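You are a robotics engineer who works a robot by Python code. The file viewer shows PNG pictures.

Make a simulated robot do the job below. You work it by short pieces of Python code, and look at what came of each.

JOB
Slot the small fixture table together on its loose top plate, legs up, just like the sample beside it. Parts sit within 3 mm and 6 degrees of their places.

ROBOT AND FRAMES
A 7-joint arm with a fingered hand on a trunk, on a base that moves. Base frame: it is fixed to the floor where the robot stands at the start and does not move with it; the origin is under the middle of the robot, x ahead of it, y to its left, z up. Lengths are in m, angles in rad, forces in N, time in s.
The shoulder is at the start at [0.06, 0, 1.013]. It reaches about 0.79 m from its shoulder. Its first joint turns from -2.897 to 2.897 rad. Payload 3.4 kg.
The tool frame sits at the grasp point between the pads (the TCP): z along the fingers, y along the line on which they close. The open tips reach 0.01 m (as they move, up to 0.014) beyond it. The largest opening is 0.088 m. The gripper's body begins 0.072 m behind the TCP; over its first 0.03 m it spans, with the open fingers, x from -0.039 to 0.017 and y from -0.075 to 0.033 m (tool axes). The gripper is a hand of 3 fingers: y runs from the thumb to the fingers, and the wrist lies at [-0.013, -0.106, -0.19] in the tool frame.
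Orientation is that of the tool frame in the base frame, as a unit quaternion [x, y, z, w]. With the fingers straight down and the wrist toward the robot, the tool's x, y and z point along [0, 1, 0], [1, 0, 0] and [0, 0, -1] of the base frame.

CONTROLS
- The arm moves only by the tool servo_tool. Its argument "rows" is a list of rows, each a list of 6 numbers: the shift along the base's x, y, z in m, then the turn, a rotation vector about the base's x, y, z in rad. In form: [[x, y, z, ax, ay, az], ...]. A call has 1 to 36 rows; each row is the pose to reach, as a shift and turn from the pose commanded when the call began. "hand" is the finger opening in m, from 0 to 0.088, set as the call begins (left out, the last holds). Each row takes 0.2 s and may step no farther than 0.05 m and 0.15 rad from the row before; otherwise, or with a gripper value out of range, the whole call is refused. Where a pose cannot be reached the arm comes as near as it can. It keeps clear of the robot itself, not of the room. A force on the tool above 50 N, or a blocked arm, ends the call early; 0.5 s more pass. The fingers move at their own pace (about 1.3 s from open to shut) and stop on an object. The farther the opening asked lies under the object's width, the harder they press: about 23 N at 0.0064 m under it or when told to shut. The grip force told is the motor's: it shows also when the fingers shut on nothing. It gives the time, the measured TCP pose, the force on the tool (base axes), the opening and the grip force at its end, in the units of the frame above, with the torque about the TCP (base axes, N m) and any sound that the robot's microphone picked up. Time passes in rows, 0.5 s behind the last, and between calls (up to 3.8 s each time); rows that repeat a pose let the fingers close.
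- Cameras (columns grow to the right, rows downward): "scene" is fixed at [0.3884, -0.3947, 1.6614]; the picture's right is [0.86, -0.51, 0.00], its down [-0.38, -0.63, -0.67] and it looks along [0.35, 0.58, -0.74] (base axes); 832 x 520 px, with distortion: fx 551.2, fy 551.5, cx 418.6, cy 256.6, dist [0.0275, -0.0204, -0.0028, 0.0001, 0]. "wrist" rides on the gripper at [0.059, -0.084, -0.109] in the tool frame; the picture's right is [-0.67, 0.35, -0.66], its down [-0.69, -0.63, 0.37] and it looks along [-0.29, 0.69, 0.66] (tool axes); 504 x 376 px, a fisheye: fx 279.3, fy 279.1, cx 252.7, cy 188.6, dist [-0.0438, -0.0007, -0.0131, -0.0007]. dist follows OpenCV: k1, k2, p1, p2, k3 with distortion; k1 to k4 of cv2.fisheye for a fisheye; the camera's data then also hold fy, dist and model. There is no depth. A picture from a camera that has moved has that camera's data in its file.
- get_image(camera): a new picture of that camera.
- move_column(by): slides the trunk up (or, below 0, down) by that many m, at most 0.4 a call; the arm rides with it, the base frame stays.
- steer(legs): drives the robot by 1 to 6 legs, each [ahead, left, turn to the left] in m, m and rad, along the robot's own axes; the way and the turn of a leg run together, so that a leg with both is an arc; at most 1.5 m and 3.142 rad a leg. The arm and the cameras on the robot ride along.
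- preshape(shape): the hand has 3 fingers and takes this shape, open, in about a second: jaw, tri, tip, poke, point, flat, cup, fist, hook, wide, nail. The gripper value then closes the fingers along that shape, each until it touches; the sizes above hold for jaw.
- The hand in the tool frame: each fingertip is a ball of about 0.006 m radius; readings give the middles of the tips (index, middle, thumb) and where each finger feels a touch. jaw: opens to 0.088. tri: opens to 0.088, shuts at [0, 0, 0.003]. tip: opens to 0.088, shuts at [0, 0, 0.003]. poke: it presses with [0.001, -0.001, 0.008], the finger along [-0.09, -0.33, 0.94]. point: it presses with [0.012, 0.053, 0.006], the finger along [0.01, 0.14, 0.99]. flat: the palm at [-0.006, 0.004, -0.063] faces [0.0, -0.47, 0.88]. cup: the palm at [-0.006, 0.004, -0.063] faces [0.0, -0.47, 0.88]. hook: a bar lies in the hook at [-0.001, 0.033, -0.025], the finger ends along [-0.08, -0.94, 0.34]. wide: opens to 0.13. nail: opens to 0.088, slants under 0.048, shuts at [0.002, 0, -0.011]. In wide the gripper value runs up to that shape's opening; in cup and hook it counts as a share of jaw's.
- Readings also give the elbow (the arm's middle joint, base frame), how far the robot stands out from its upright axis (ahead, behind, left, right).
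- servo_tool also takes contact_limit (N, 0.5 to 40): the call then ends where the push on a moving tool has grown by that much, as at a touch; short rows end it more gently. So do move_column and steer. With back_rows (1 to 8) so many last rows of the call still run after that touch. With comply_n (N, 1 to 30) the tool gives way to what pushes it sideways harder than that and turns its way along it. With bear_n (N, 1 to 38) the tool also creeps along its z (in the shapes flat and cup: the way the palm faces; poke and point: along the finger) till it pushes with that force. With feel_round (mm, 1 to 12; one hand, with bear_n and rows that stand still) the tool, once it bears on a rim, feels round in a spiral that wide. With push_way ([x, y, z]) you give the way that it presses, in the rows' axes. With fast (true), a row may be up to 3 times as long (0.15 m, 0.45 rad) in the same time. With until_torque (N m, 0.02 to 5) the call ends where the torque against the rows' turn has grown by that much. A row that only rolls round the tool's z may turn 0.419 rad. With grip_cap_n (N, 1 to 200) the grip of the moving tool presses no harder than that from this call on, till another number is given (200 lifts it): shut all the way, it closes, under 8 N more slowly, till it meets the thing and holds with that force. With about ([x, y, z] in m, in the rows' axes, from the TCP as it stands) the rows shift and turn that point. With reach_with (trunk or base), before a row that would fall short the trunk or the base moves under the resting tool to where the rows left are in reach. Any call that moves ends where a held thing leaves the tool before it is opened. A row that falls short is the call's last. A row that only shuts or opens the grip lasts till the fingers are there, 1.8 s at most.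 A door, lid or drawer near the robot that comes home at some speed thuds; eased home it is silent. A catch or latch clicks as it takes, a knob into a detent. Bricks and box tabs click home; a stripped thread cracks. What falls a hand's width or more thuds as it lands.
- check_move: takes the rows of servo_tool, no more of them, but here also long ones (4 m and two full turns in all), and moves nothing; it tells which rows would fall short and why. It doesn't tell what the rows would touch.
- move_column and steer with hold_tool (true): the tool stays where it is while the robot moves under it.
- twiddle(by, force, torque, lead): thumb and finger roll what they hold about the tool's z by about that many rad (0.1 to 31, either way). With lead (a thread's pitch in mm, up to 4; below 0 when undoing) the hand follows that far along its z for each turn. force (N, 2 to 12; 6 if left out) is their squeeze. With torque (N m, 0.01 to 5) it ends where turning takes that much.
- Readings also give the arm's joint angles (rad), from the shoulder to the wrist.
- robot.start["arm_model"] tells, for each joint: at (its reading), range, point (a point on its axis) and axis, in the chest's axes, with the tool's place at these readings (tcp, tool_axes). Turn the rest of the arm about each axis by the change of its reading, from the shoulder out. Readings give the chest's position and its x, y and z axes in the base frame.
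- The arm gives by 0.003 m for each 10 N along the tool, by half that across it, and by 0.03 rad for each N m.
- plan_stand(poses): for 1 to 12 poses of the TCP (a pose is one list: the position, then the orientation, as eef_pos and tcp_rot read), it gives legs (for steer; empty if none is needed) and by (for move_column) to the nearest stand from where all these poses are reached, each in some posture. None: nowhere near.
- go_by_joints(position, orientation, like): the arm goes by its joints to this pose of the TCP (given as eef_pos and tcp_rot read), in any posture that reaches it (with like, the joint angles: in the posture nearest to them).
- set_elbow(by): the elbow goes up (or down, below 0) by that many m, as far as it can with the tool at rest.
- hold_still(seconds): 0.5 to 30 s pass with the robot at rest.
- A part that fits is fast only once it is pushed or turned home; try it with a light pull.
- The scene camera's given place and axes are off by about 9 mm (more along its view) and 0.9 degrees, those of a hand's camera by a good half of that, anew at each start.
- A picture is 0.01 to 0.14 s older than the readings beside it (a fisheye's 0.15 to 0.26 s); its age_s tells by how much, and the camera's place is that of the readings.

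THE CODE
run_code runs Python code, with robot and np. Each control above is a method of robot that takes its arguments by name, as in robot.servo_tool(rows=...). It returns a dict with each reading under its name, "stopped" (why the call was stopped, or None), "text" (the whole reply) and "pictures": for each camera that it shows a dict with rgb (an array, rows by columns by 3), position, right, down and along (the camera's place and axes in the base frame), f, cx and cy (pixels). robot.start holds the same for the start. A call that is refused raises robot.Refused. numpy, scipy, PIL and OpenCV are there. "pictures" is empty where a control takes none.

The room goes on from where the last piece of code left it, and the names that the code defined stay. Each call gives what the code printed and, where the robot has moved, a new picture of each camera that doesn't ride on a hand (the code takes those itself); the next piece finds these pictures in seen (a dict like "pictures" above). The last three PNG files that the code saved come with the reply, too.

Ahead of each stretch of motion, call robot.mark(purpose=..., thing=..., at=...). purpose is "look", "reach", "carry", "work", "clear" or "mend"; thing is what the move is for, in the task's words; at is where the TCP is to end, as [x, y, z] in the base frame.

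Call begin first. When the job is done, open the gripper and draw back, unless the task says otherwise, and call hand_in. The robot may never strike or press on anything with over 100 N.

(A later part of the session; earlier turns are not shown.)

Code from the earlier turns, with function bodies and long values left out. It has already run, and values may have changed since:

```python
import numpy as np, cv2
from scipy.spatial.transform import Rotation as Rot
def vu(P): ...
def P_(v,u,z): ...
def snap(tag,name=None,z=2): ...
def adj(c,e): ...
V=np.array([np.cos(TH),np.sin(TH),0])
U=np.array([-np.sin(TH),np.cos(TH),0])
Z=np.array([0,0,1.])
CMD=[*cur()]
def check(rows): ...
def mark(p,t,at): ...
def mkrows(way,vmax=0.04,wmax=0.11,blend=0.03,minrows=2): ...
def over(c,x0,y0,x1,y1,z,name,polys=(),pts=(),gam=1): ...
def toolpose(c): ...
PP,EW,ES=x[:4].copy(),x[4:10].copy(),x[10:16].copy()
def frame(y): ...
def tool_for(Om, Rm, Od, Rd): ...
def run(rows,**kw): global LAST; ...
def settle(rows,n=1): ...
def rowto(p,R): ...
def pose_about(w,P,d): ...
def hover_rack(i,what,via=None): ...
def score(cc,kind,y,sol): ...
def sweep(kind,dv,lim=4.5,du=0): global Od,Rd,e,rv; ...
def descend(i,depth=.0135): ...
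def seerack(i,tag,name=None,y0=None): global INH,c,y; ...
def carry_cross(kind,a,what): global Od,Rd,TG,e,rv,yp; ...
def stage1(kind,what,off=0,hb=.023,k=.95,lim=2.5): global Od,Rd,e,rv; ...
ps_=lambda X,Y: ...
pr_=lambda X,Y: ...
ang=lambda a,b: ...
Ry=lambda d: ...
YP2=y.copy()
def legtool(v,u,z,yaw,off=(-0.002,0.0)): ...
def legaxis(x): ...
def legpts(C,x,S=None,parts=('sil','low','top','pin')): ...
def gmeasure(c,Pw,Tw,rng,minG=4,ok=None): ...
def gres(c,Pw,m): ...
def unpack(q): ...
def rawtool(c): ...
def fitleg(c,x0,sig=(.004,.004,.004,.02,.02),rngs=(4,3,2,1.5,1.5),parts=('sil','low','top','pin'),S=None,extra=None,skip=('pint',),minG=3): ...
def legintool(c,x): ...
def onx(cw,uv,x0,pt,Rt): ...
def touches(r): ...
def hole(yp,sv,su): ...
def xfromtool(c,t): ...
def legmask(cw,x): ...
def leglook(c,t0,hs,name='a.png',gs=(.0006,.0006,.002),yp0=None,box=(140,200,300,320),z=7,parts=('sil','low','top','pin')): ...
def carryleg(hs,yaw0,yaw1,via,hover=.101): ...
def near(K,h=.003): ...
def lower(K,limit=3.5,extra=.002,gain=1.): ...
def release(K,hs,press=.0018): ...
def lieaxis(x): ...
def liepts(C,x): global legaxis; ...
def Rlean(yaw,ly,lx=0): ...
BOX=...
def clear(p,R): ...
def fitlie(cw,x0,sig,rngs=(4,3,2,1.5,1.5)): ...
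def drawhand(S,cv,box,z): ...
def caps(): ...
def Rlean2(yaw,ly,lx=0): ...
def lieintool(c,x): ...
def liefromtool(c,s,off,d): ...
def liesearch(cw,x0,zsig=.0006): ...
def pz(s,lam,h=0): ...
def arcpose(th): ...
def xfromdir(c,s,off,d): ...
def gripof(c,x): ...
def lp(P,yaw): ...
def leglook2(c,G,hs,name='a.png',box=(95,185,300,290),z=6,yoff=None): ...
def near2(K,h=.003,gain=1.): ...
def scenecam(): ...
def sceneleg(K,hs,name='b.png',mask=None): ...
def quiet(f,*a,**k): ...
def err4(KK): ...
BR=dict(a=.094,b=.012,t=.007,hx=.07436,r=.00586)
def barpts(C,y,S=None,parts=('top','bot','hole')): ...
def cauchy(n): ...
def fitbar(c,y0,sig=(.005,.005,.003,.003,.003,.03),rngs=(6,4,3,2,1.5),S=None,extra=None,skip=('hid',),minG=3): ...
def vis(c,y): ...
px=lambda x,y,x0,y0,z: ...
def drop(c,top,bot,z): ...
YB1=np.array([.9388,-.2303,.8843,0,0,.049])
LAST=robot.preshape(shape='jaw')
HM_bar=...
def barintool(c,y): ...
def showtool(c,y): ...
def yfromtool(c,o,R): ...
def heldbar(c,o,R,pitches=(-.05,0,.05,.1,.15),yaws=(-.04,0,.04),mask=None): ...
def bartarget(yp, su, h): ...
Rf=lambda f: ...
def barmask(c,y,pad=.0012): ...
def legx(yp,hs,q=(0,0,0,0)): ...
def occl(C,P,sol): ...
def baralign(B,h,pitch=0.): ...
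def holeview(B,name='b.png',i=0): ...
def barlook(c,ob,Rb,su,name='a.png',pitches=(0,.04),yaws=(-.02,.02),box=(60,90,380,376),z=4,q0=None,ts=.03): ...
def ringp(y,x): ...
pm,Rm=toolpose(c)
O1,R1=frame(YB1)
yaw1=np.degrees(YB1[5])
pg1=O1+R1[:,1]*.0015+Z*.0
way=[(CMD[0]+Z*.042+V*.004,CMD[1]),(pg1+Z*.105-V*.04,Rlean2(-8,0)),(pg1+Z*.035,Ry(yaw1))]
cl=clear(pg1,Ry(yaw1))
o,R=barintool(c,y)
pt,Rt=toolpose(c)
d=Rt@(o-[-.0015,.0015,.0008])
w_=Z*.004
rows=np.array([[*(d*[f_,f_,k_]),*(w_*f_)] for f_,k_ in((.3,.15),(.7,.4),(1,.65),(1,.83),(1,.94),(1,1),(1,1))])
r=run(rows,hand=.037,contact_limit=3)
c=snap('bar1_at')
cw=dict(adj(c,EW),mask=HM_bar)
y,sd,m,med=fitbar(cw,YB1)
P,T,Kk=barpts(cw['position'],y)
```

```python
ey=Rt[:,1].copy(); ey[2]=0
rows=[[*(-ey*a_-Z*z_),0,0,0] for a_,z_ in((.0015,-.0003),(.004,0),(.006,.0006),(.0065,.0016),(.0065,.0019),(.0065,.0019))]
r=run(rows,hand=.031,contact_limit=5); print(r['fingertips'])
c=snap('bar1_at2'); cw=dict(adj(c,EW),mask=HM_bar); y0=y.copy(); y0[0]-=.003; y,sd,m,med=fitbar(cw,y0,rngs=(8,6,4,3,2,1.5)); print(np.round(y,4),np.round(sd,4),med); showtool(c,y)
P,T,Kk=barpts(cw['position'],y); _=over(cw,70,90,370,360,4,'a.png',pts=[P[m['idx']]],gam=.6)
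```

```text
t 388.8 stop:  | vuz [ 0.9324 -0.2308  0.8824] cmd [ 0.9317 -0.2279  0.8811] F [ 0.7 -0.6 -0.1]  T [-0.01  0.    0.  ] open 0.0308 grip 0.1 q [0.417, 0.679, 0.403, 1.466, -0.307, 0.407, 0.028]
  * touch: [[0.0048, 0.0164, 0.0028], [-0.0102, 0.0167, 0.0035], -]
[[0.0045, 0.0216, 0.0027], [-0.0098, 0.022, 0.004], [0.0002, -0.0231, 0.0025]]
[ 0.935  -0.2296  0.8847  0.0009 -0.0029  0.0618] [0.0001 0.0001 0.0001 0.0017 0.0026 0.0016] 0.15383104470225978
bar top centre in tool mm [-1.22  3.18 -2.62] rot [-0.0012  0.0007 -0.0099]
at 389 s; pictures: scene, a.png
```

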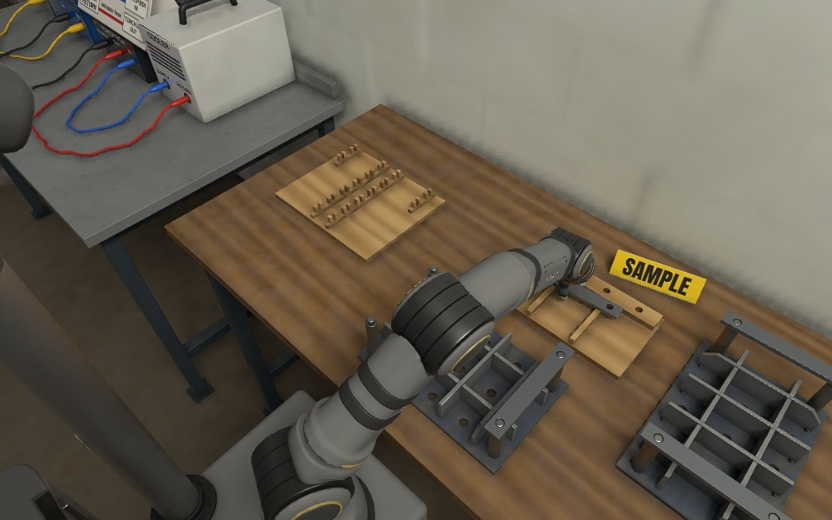

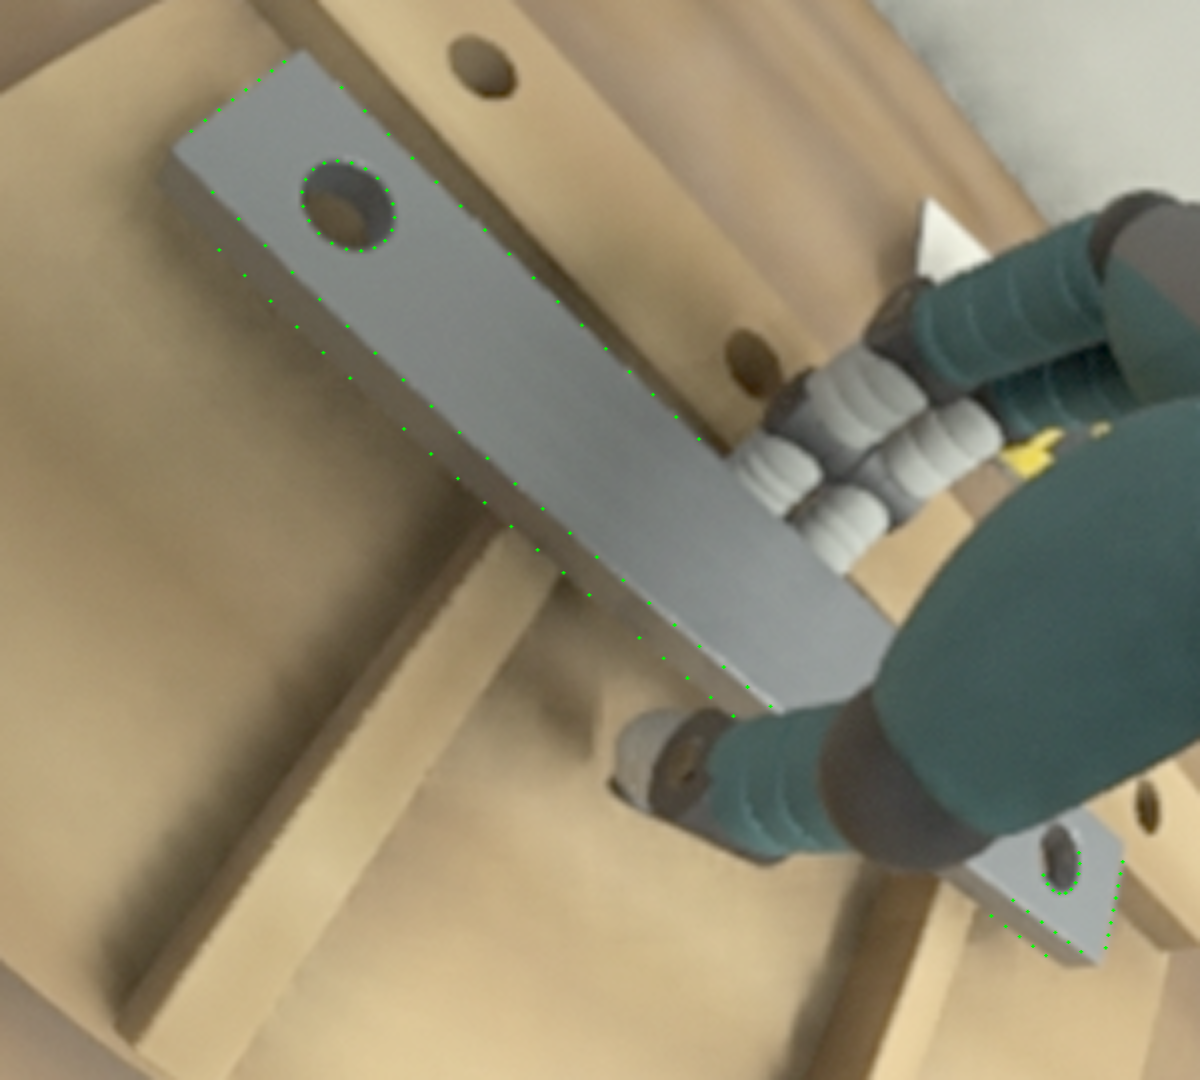

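```python
r=run([[*(Z*.0019),0,0,0]]*2)
c=snap('bar1_at3'); cw=dict(adj(c,EW),mask=HM_bar); y,sd,m,med=fitbar(cw,y); o,R=showtool(c,y)
if -.0019<o[2]<.0003:
    r=run([[0]*6],hand=0.0); print(r['fingertips'])
    if r['grasp_force']>15:
        mark('carry','foot bar',P_(.677,-.053,.955))
        r=run([[0,0,z,0,0,0] for z in(.001,.003,.006,.010,.016,.024,.024)]); print(r['fingertips'])
        c=snap('bar1_lift'); cw,y,m,ob,Rb=heldbar(c,o*[1,0,1],R,pitches=(-.05,0,.05))
P,T,Kk=barpts(cw['position'],y); _=over(cw,70,90,370,360,4,'a.png',pts=[P[m['idx']]],gam=.6)
```

```text
t 389.4 stop:  | vuz [ 0.9322 -0.2285  0.8824] cmd [ 0.9317 -0.2279  0.883 ] F [ 0.2 -0.1  0. ]  T [-0.03 -0.01  0.01] open 0.0302 grip 0.1 q [0.417, 0.677, 0.405, 1.463, -0.305, 0.412, 0.028]
  * touch: [[0.0048, 0.0158, 0.0021], [-0.01, 0.0152, 0.0029], -]
bar top centre in tool mm [-1.41  2.06 -2.67] rot [-0.0029  0.0008 -0.0128]
at 389 s; pictures: scene, a.png
```

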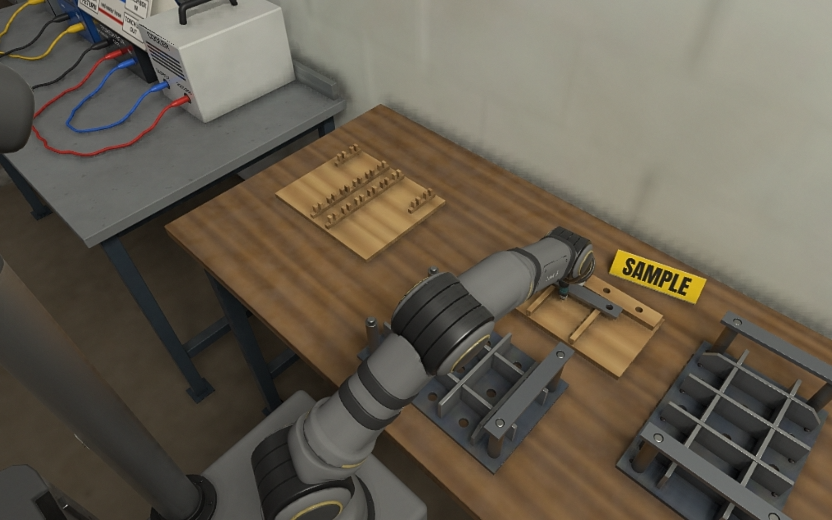

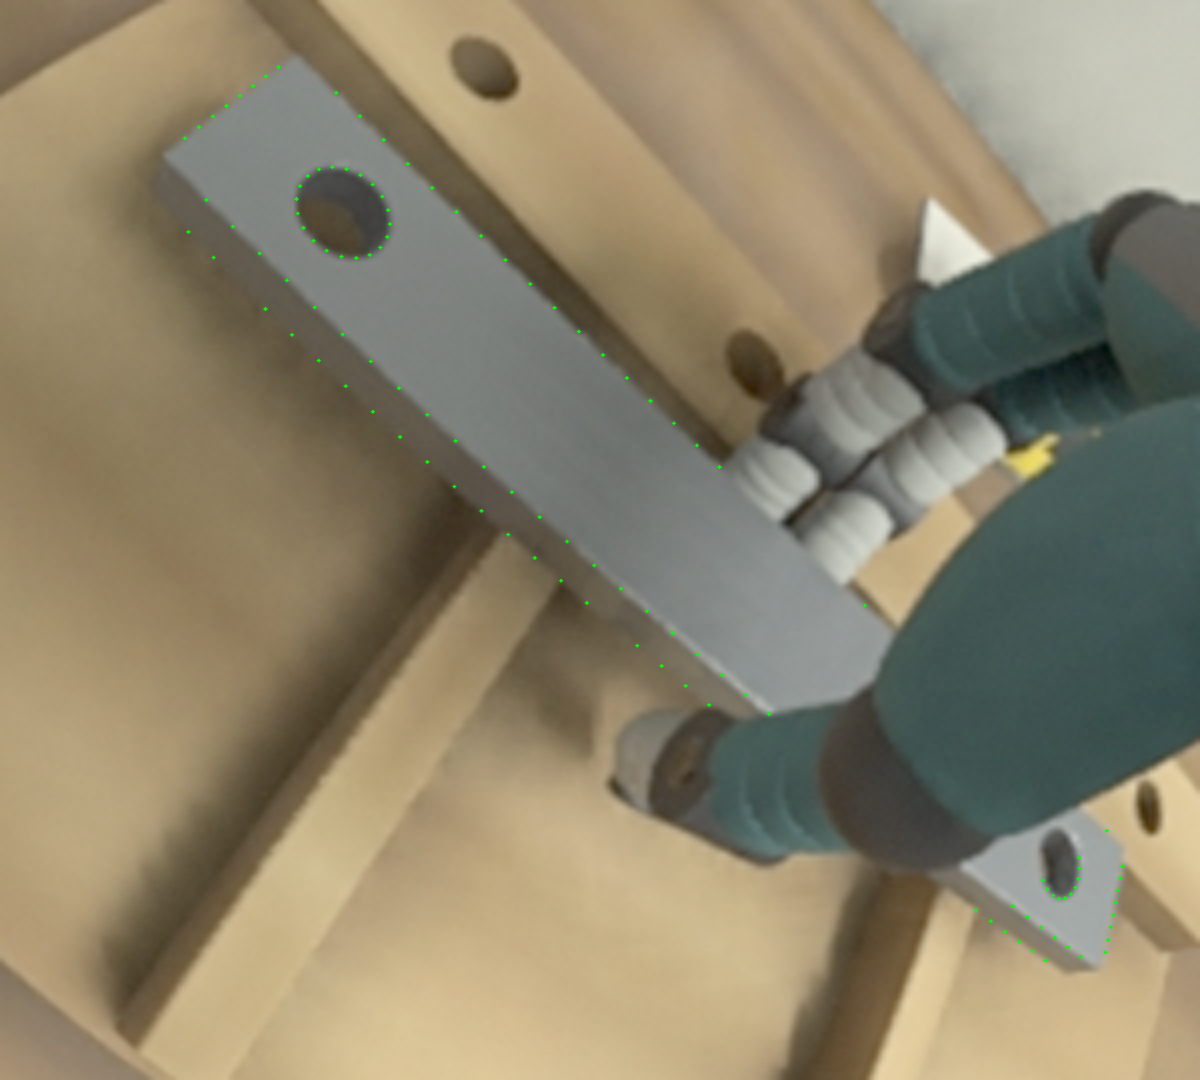

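```python
r=run([[*(Z*.0017),0,0,0]]*2)
c=snap('bar1_at4'); cw=dict(adj(c,EW),mask=HM_bar); y,sd,m,med=fitbar(cw,y); o,R=showtool(c,y)
if -.0019<o[2]<.0003:
    r=run([[0]*6],hand=0.0); print(r['fingertips'])
    if r['grasp_force']>15:
        mark('carry','foot bar',P_(.677,-.053,.955))
        r=run([[0,0,z,0,0,0] for z in(.001,.003,.006,.010,.016,.024,.024)]); print(r['fingertips'])
        c=snap('bar1_lift'); cw,y,m,ob,Rb=heldbar(c,o*[1,0,1],R,pitches=(-.05,0,.05))
P,T,Kk=barpts(cw['position'],y); _=over(cw,70,90,370,360,4,'a.png',pts=[P[m['idx']]],gam=.6)
```

```text
t 390.2 stop:  | vuz [ 0.9319 -0.2305  0.8856] cmd [ 0.9317 -0.2279  0.8847] F [ 0.1  0.2 -0.5]  T [ 0.01 -0.02 -0.01] open 0.0301 grip 0.0 q [0.421, 0.675, 0.408, 1.461, -0.304, 0.417, 0.024]
bar top centre in tool mm [-1.08  1.65  0.61] rot [-0.0033  0.0018 -0.0116]
at 390 s; pictures: scene, a.png
```

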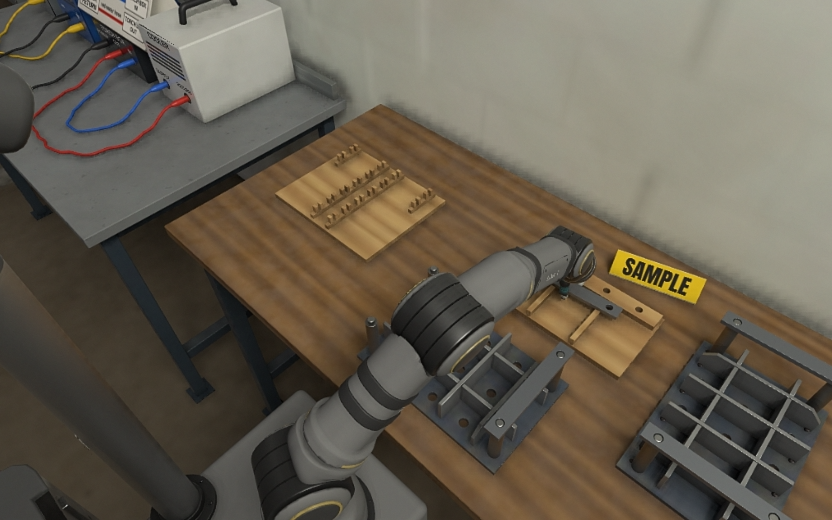

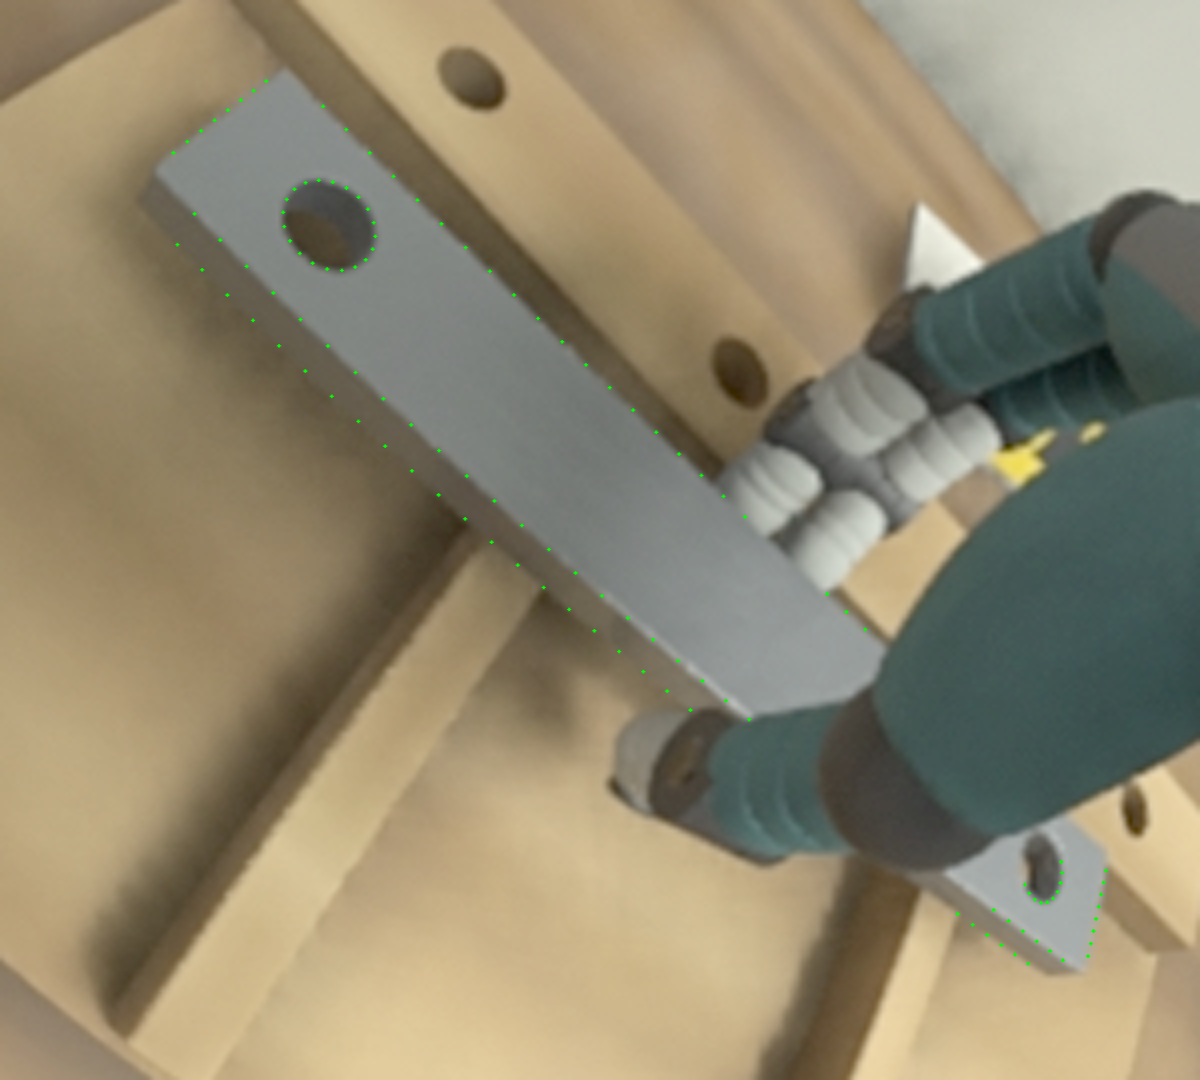

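```python
r=run([[0,0,-.0009,0,0,0]],hand=0.0); print(r['fingertips'])
c=snap('bar1_grip'); cw,y,m,ob,Rb=heldbar(c,o*[1,0,1],R,pitches=(0,),yaws=(-.03,0,.03))
if r['grasp_force']>15 and -.0025<ob[2]<.0012:
    mark('carry','foot bar',P_(.677,-.053,.955))
    r=run([[0,0,z,0,0,0] for z in(.001,.003,.006,.010,.016,.024,.024)]); print(r['fingertips'])
    c=snap('bar1_lift'); cw,y,m,ob,Rb=heldbar(c,ob,Rb,pitches=(-.05,0,.05))
P,T,Kk=barpts(cw['position'],y); _=over(cw,70,90,370,360,4,'a.png',pts=[P[m['idx']]],gam=.6)
```

```text
t 391.5 stop:  | vuz [ 0.9319 -0.2305  0.8849] cmd [ 0.9317 -0.2279  0.8838] F [ 0.4 -0.8  0.5]  T [-0.01 -0.04  0.  ] open 0.0186 grip 23.1 q [0.421, 0.675, 0.407, 1.461, -0.304, 0.415, 0.024]
  * touch: [[0.004, 0.013, 0.0024], [-0.0091, 0.0127, 0.003], [-0.0001, -0.0131, 0.0019]]
[[0.0032, 0.0156, 0.0021], [-0.0089, 0.0172, 0.0034], [0.0001, -0.0159, 0.0012]]
bar [ 0.9318 -0.2304  0.8845 -0.0019 -0.0083  0.055 ] sd [0.0001 0.0001 0.0002 0.0028 0.0052 0.0021] score 91 med 0.16
bar top centre in tool mm [-0.87 -0.25  0.32] rot [-0.005  -0.001  -0.0025]
t 393.2 stop:  | vuz [ 0.9314 -0.2297  0.9093] cmd [ 0.9317 -0.2279  0.9078] F [-0.4 -0.1 -3.2]  T [ 0.   -0.03 -0.02] open 0.0175 grip 22.8 q [0.435, 0.637, 0.428, 1.442, -0.284, 0.475, 0.01]
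  * touch: [[0.0049, 0.0127, 0.0041], [-0.009, 0.0129, 0.0026], [0.0001, -0.0135, 0.0029]]
[[0.0051, 0.0157, 0.004], [-0.0089, 0.0172, 0.0034], [0.0009, -0.0158, 0.0035]]
bar [ 0.9308 -0.2305  0.9083 -0.0098  0.0081  0.0568] sd [0.0001 0.0001 0.0002 0.0025 0.0053 0.0018] score 97 med 0.17
bar top centre in tool mm [-0.83 -0.69  0.72] rot [ 0.009  -0.0108 -0.0037]
at 393 s; pictures: scene, a.png
```

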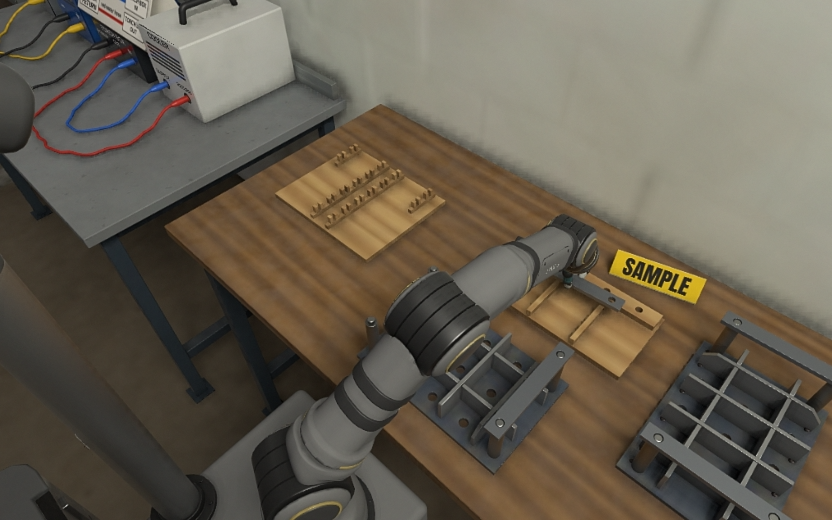

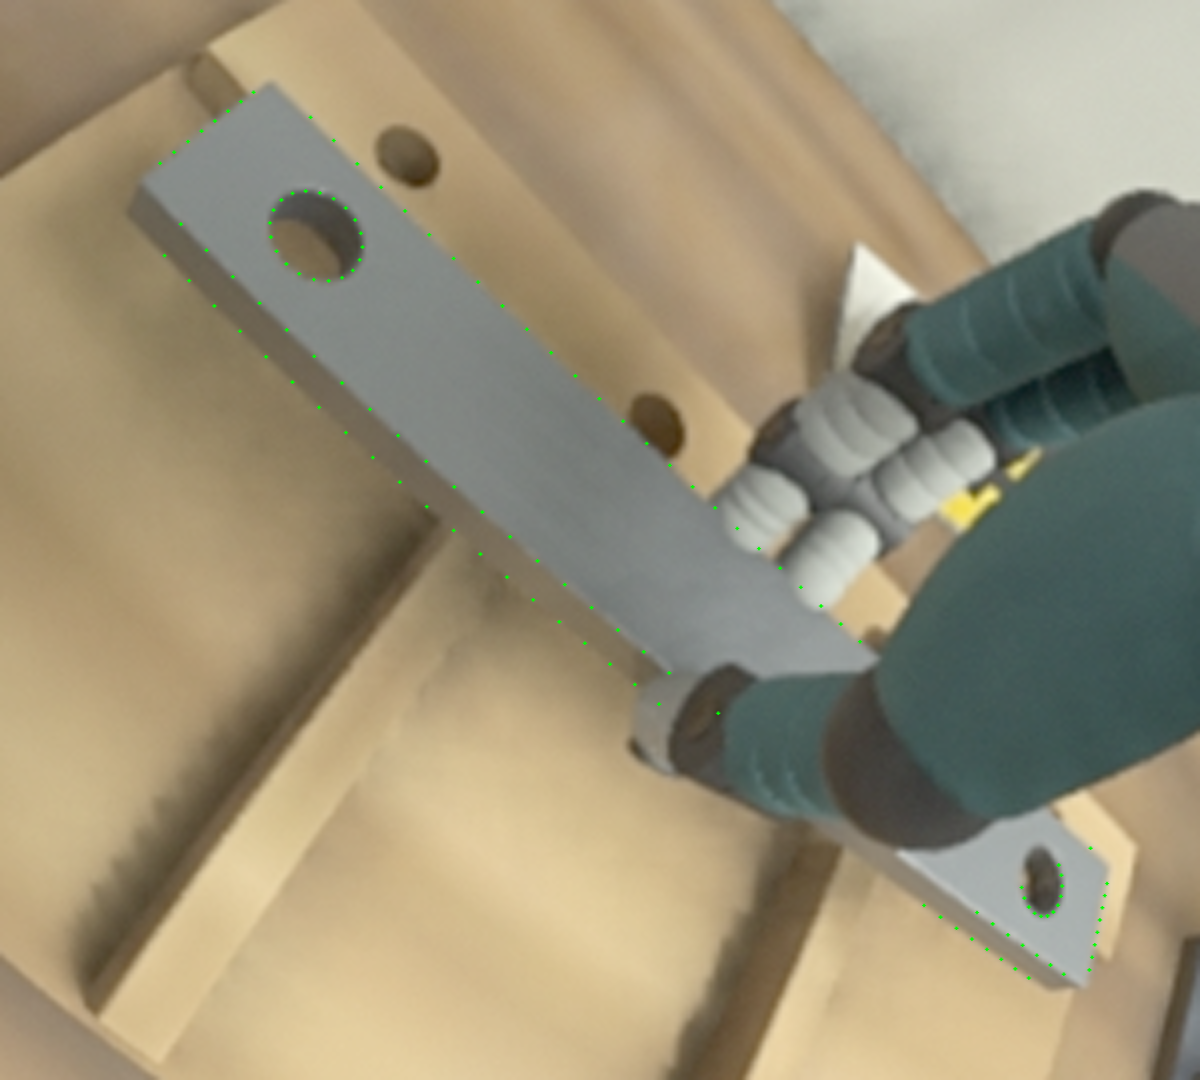

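```python
Ob,Rbw=frame(y); Ob=Ob-toolpose(c)[0]+CMD[0]
Od,Rd=bartarget(YP2,1,.0075+.014)
pT,RT=tool_for(Ob,Rbw,Od,Rd); print(vu(pT))
w=Rot.from_matrix(RT@CMD[1].T).as_rotvec(); Rf=lambda f:Rot.from_rotvec(w*f).as_matrix()@CMD[1]
p1=CMD[0]+(pT-CMD[0])*.15; p1[2]=.993
p2=pT+(CMD[0]-pT)*.1; p2[2]=.992
way=[(p1,Rf(.15)),(p2,Rf(.95)),(pT,RT)]
rows=settle(mkrows(way,vmax=.025,wmax=.11,blend=.04),3); print(len(rows))
BOX.pop('bar1',None)
for r_ in rows:
    p=CMD[0]+r_[:3]; D=Rot.from_rotvec(r_[3:]).as_matrix(); O=p+D@(Ob-CMD[0]); R=D@Rbw
    pts=np.array([vu(O+R@[a,b,-BR['t']]) for a in np.linspace(-.094,.094,25) for b in(-.013,0,.013)])
    cl={k:np.linalg.norm(np.maximum(np.maximum(np.array(lo)-pts,pts-np.array(hi)),0),axis=1).min() for k,(lo,hi) in BOX.items()}; k=min(cl,key=cl.get); print(np.round(vu(p),3),k,round(cl[k],4))
_=check(np.r_[rows,[rowto(pT-Z*.022,RT)]])
```

```text
[ 0.6766 -0.0539  0.9777]
22
[ 0.929 -0.226  0.915] strip 0.0358
[ 0.922 -0.221  0.929] strip 0.0511
[ 0.913 -0.215  0.95 ] strip 0.0721
[ 0.902 -0.208  0.971] strip 0.0927
[ 0.887 -0.197  0.986] barR 0.0842
[ 0.871 -0.187  0.992] barR 0.0675
[ 0.855 -0.176  0.993] barR 0.0599
[ 0.84  -0.165  0.993] barR 0.0612
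[ 0.824 -0.155  0.993] barR 0.0674
[ 0.808 -0.144  0.993] barR 0.0823
[ 0.793 -0.133  0.992] legFL 0.0674
[ 0.777 -0.122  0.992] legFL 0.0535
[ 0.762 -0.112  0.992] legFL 0.0413
[ 0.746 -0.101  0.992] legFL 0.0328
[ 0.73  -0.09   0.992] legFL 0.0285
[ 0.714 -0.079  0.991] legFL 0.027
[ 0.695 -0.066  0.987] legNL 0.0232
[ 0.683 -0.058  0.981] legNL 0.017
[ 0.677 -0.054  0.978] legNL 0.0135
[ 0.677 -0.054  0.978] legNL 0.0135
[ 0.677 -0.054  0.978] legNL 0.0135
[ 0.677 -0.054  0.978] legNL 0.0135
check: every row is in reach | fingertips at the last pose, as now bent (base frame): [[0.676, 0.11, 0.952], [0.663, 0.106, 0.953], [0.663, 0.14, 0.953]]
at 393 s; pictures: scene
```

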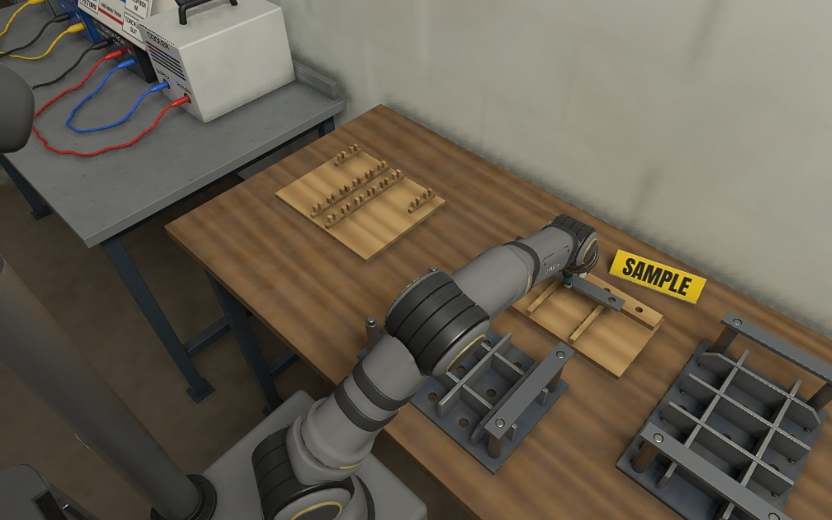

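```python
r=run(rows); print(r['fingertips'],r['elbow'])
c=snap('bar1_over','w.png',2)
C1=barlook(c,ob,Rb,1,pitches=(-.05,0,.05),yaws=(-.04,0,.04),ts=.002); holeview(C1,'b.png')
```

```text
t 397.6 stop:  | vuz [ 0.6767 -0.0541  0.977 ] cmd [ 0.6766 -0.0539  0.9777] F [-0.4  0.4 -2.9] mean T [-0.03 -0.02 -0.01] open 0.0174 grip 23.1 q [-0.447, 0.237, 0.253, 1.752, -0.532, 1.625, 2.407]
  * touch: [[0.0054, 0.0136, 0.0037], [-0.0088, 0.0134, 0.0033], [-0.0002, -0.0128, 0.0035]]
[[0.0051, 0.0157, 0.004], [-0.0077, 0.0159, 0.0035], [0.0009, -0.0158, 0.0035]] [0.4643, -0.0252, 1.2582]
bar [ 0.6746 -0.0532  0.9735  0.0066 -0.0024 -1.5784] sd [0.0001 0.0001 0.0002 0.0049 0.0028 0.0017] score 93 med 0.14
bar top centre in tool mm [-0.91 -0.54  1.32] rot [ 0.0088 -0.0051 -0.0041]
plate [ 0.6746 -0.1813  0.858  -0.     -0.001  -0.0025] -> [ 0.6747 -0.1816  0.8575  0.0032 -0.0023 -0.0023] n 76 [88, 63] med 0.08 legs [-0.  -0.3 -0.3 -0.7  0.  -0.2  1.4 -0.7]
hole - pin mm: far [-0.01 -0.   11.98] near [-0.22  0.68 11.47] roll 0.0027 pitch 0.0057
hole - upright pin mm: far [-0.07 -0.39 11.98] near [-0.07  0.41 11.47]
at 398 s; pictures: scene, w.png, a.png, b.png
```

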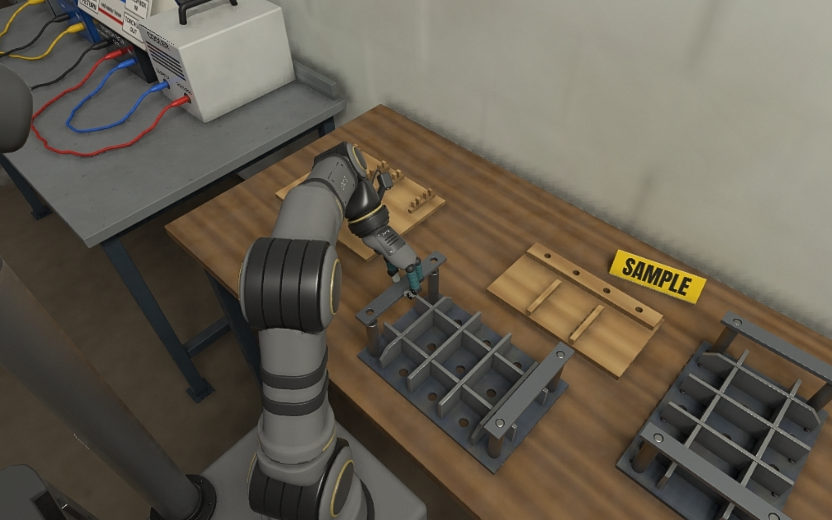

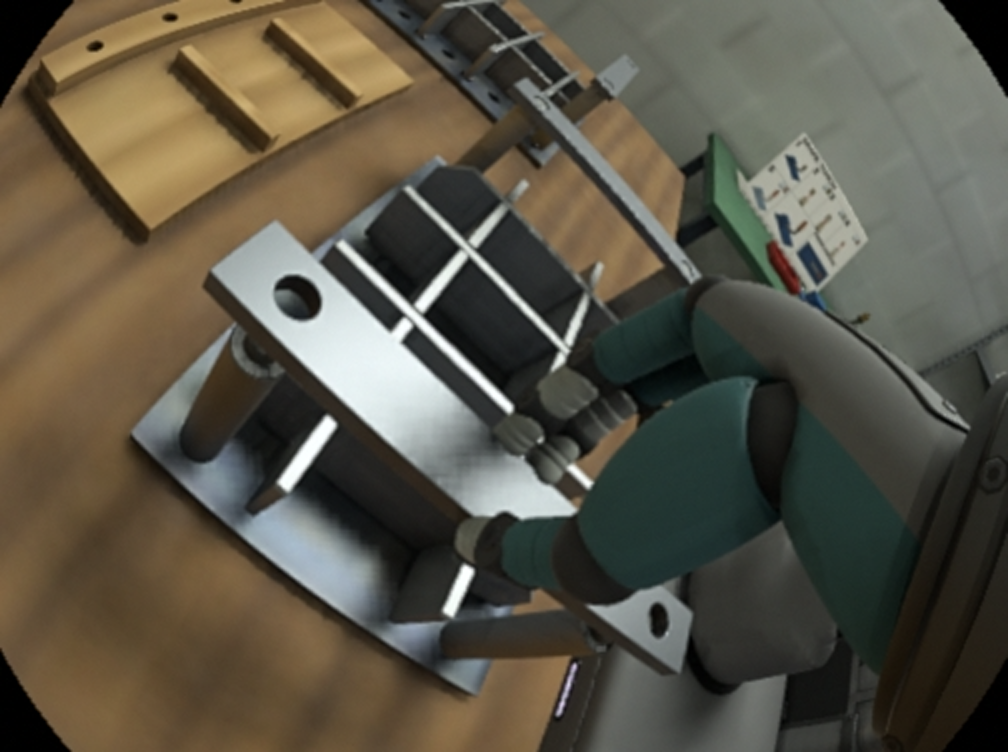

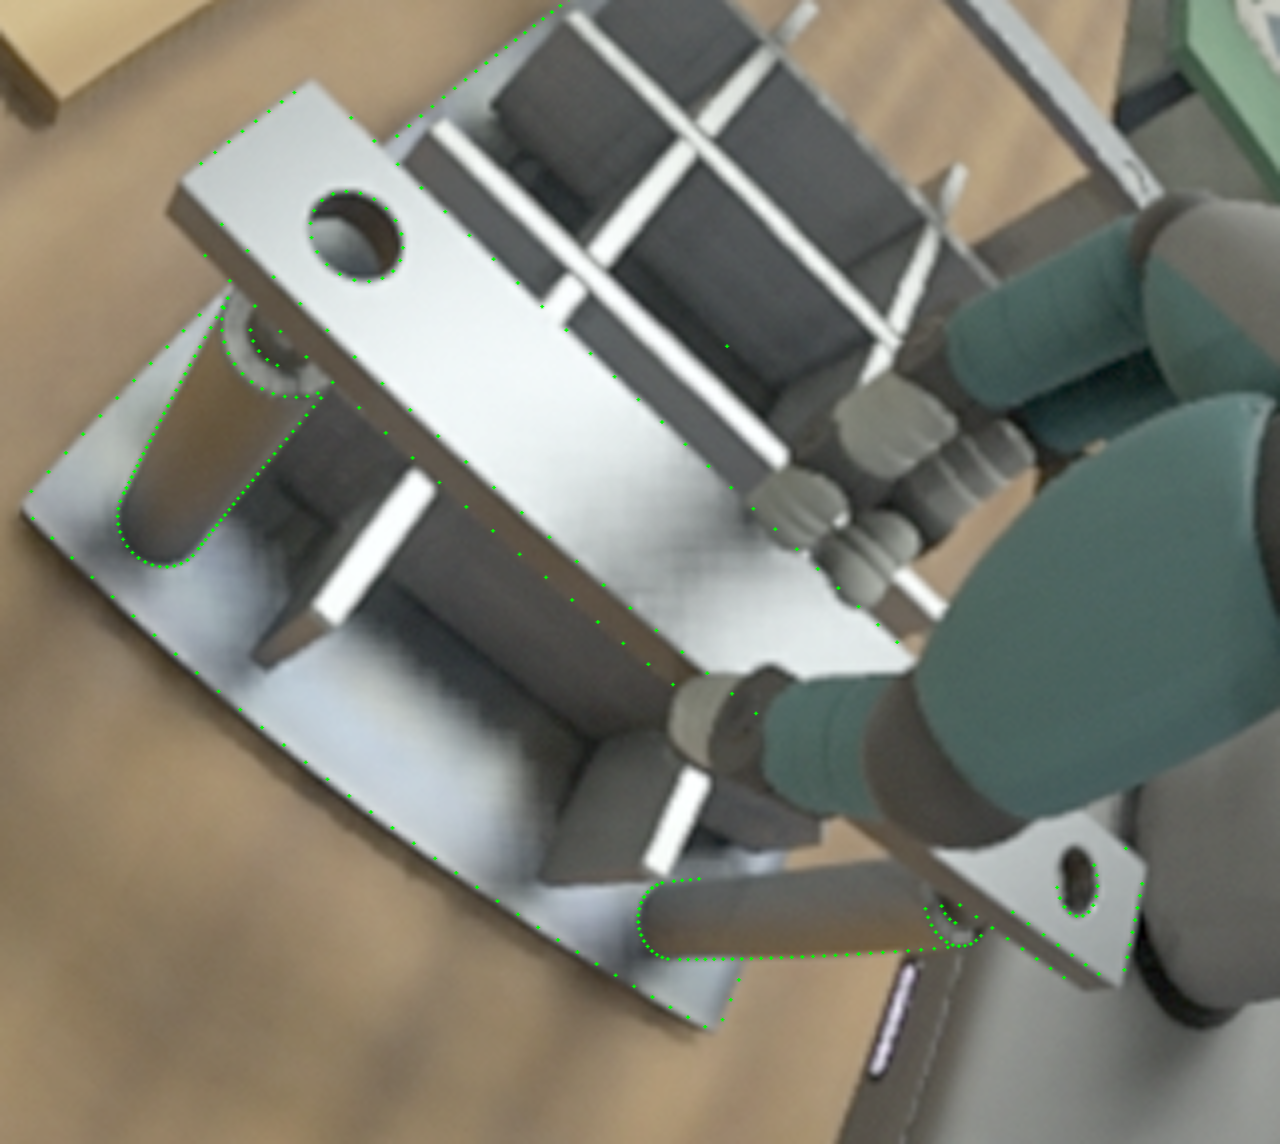

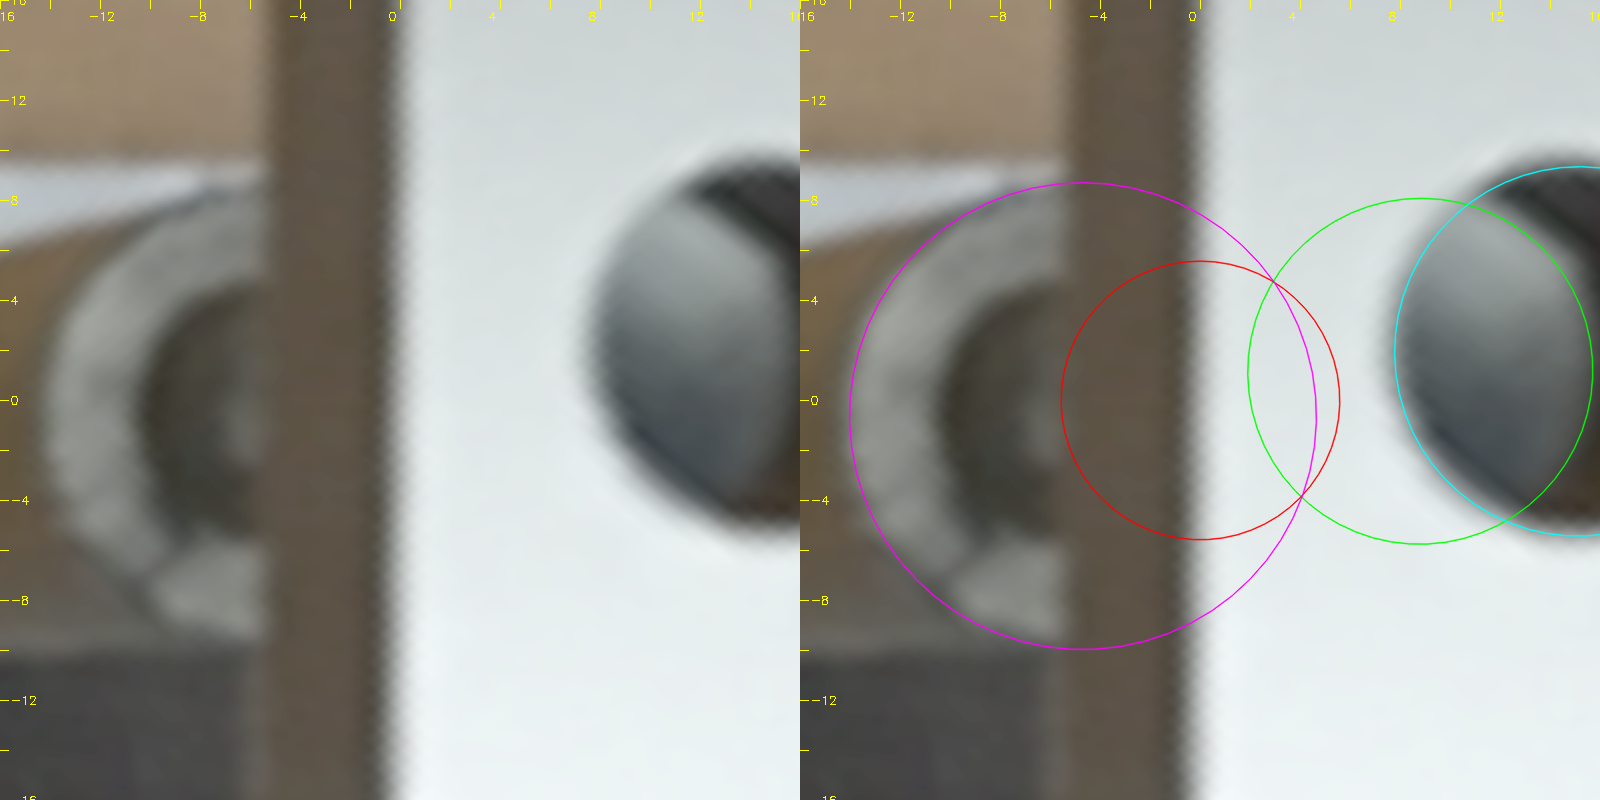

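```python
TG=[np.array([-.3,.75]),np.array([-.35,-.05])]
def barfix(B,zf,zn,gain=1.):
    ef=vu(B['holes'][0]-B['up'][0])*1000; en=vu(B['holes'][1]-B['up'][1])*1000
    df=np.r_[(TG[0]-ef[:2])*gain,zf-ef[2]]/1000; dn=np.r_[(TG[1]-en[:2])*gain,zn-en[2]]/1000
    L_=2*BR['hx']; w_=Z*(df[1]-dn[1])/L_-U*(df[2]-dn[2])/L_; m_=(df+dn)/2
    Pc=(B['holes'][0]+B['holes'][1])/2-toolpose(B['c'])[0]+CMD[0]
    return np.array(pose_about(w_,Pc,V*m_[0]+U*m_[1]+Z*m_[2]))
row=barfix(C1,2.6,2.9); print(np.round(vu(row[:3])*1000,2),row[3:])
rows=[row*[f_,f_,k_,f_,f_,f_] for f_,k_ in((.4,.2),(.8,.5),(1,.8),(1,1),(1,1),(1,1))]
r=run(rows,contact_limit=3)
c=snap('bar1_near'); C2=barlook(c,C1['ob'],C1['Rb'],1,pitches=(0,),yaws=(-.03,0,.03),ts=.002); holeview(C2,'b.png')
```

```text
[-0.2   0.35 -8.98] [-0.0014  0.0052  0.0107]
t 399.0 stop:  | vuz [ 0.6769 -0.0541  0.9691] cmd [ 0.6764 -0.0535  0.9687] F [-0.4 -0.  -2.9] mean T [-0.02  0.01  0.  ] open 0.0174 grip 22.9 q [-0.447, 0.244, 0.253, 1.77, -0.538, 1.602, 2.412]
  * touch: [[0.0052, 0.0134, 0.0044], [-0.0097, 0.0132, 0.0031], [0.0003, -0.0129, 0.0035]]
bar [ 0.6748 -0.0554  0.967   0.0059 -0.0038 -1.5682] sd [0.0001 0.0001 0.0002 0.0049 0.0029 0.0017] score 95 med 0.13
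bar top centre in tool mm [-0.9  -0.59  1.27] rot [ 0.009 -0.004 -0.004]
plate [ 0.6745 -0.1837  0.8589 -0.     -0.001  -0.0011] -> [ 0.6746 -0.1838  0.8591  0.0023 -0.0035 -0.0008] n 75 [71, 50] med 0.07 legs [-0.1 -0.2 -0.2  0.5  0.2 -0.3 -0.8 -1.4]
hole - pin mm: far [0.62 0.28 3.98] near [0.43 0.03 3.58] roll 0.0014 pitch 0.0062
hole - upright pin mm: far [0.53 0.1  3.98] near [ 0.53 -0.4   3.58]
at 399 s; pictures: scene, a.png, b.png
```

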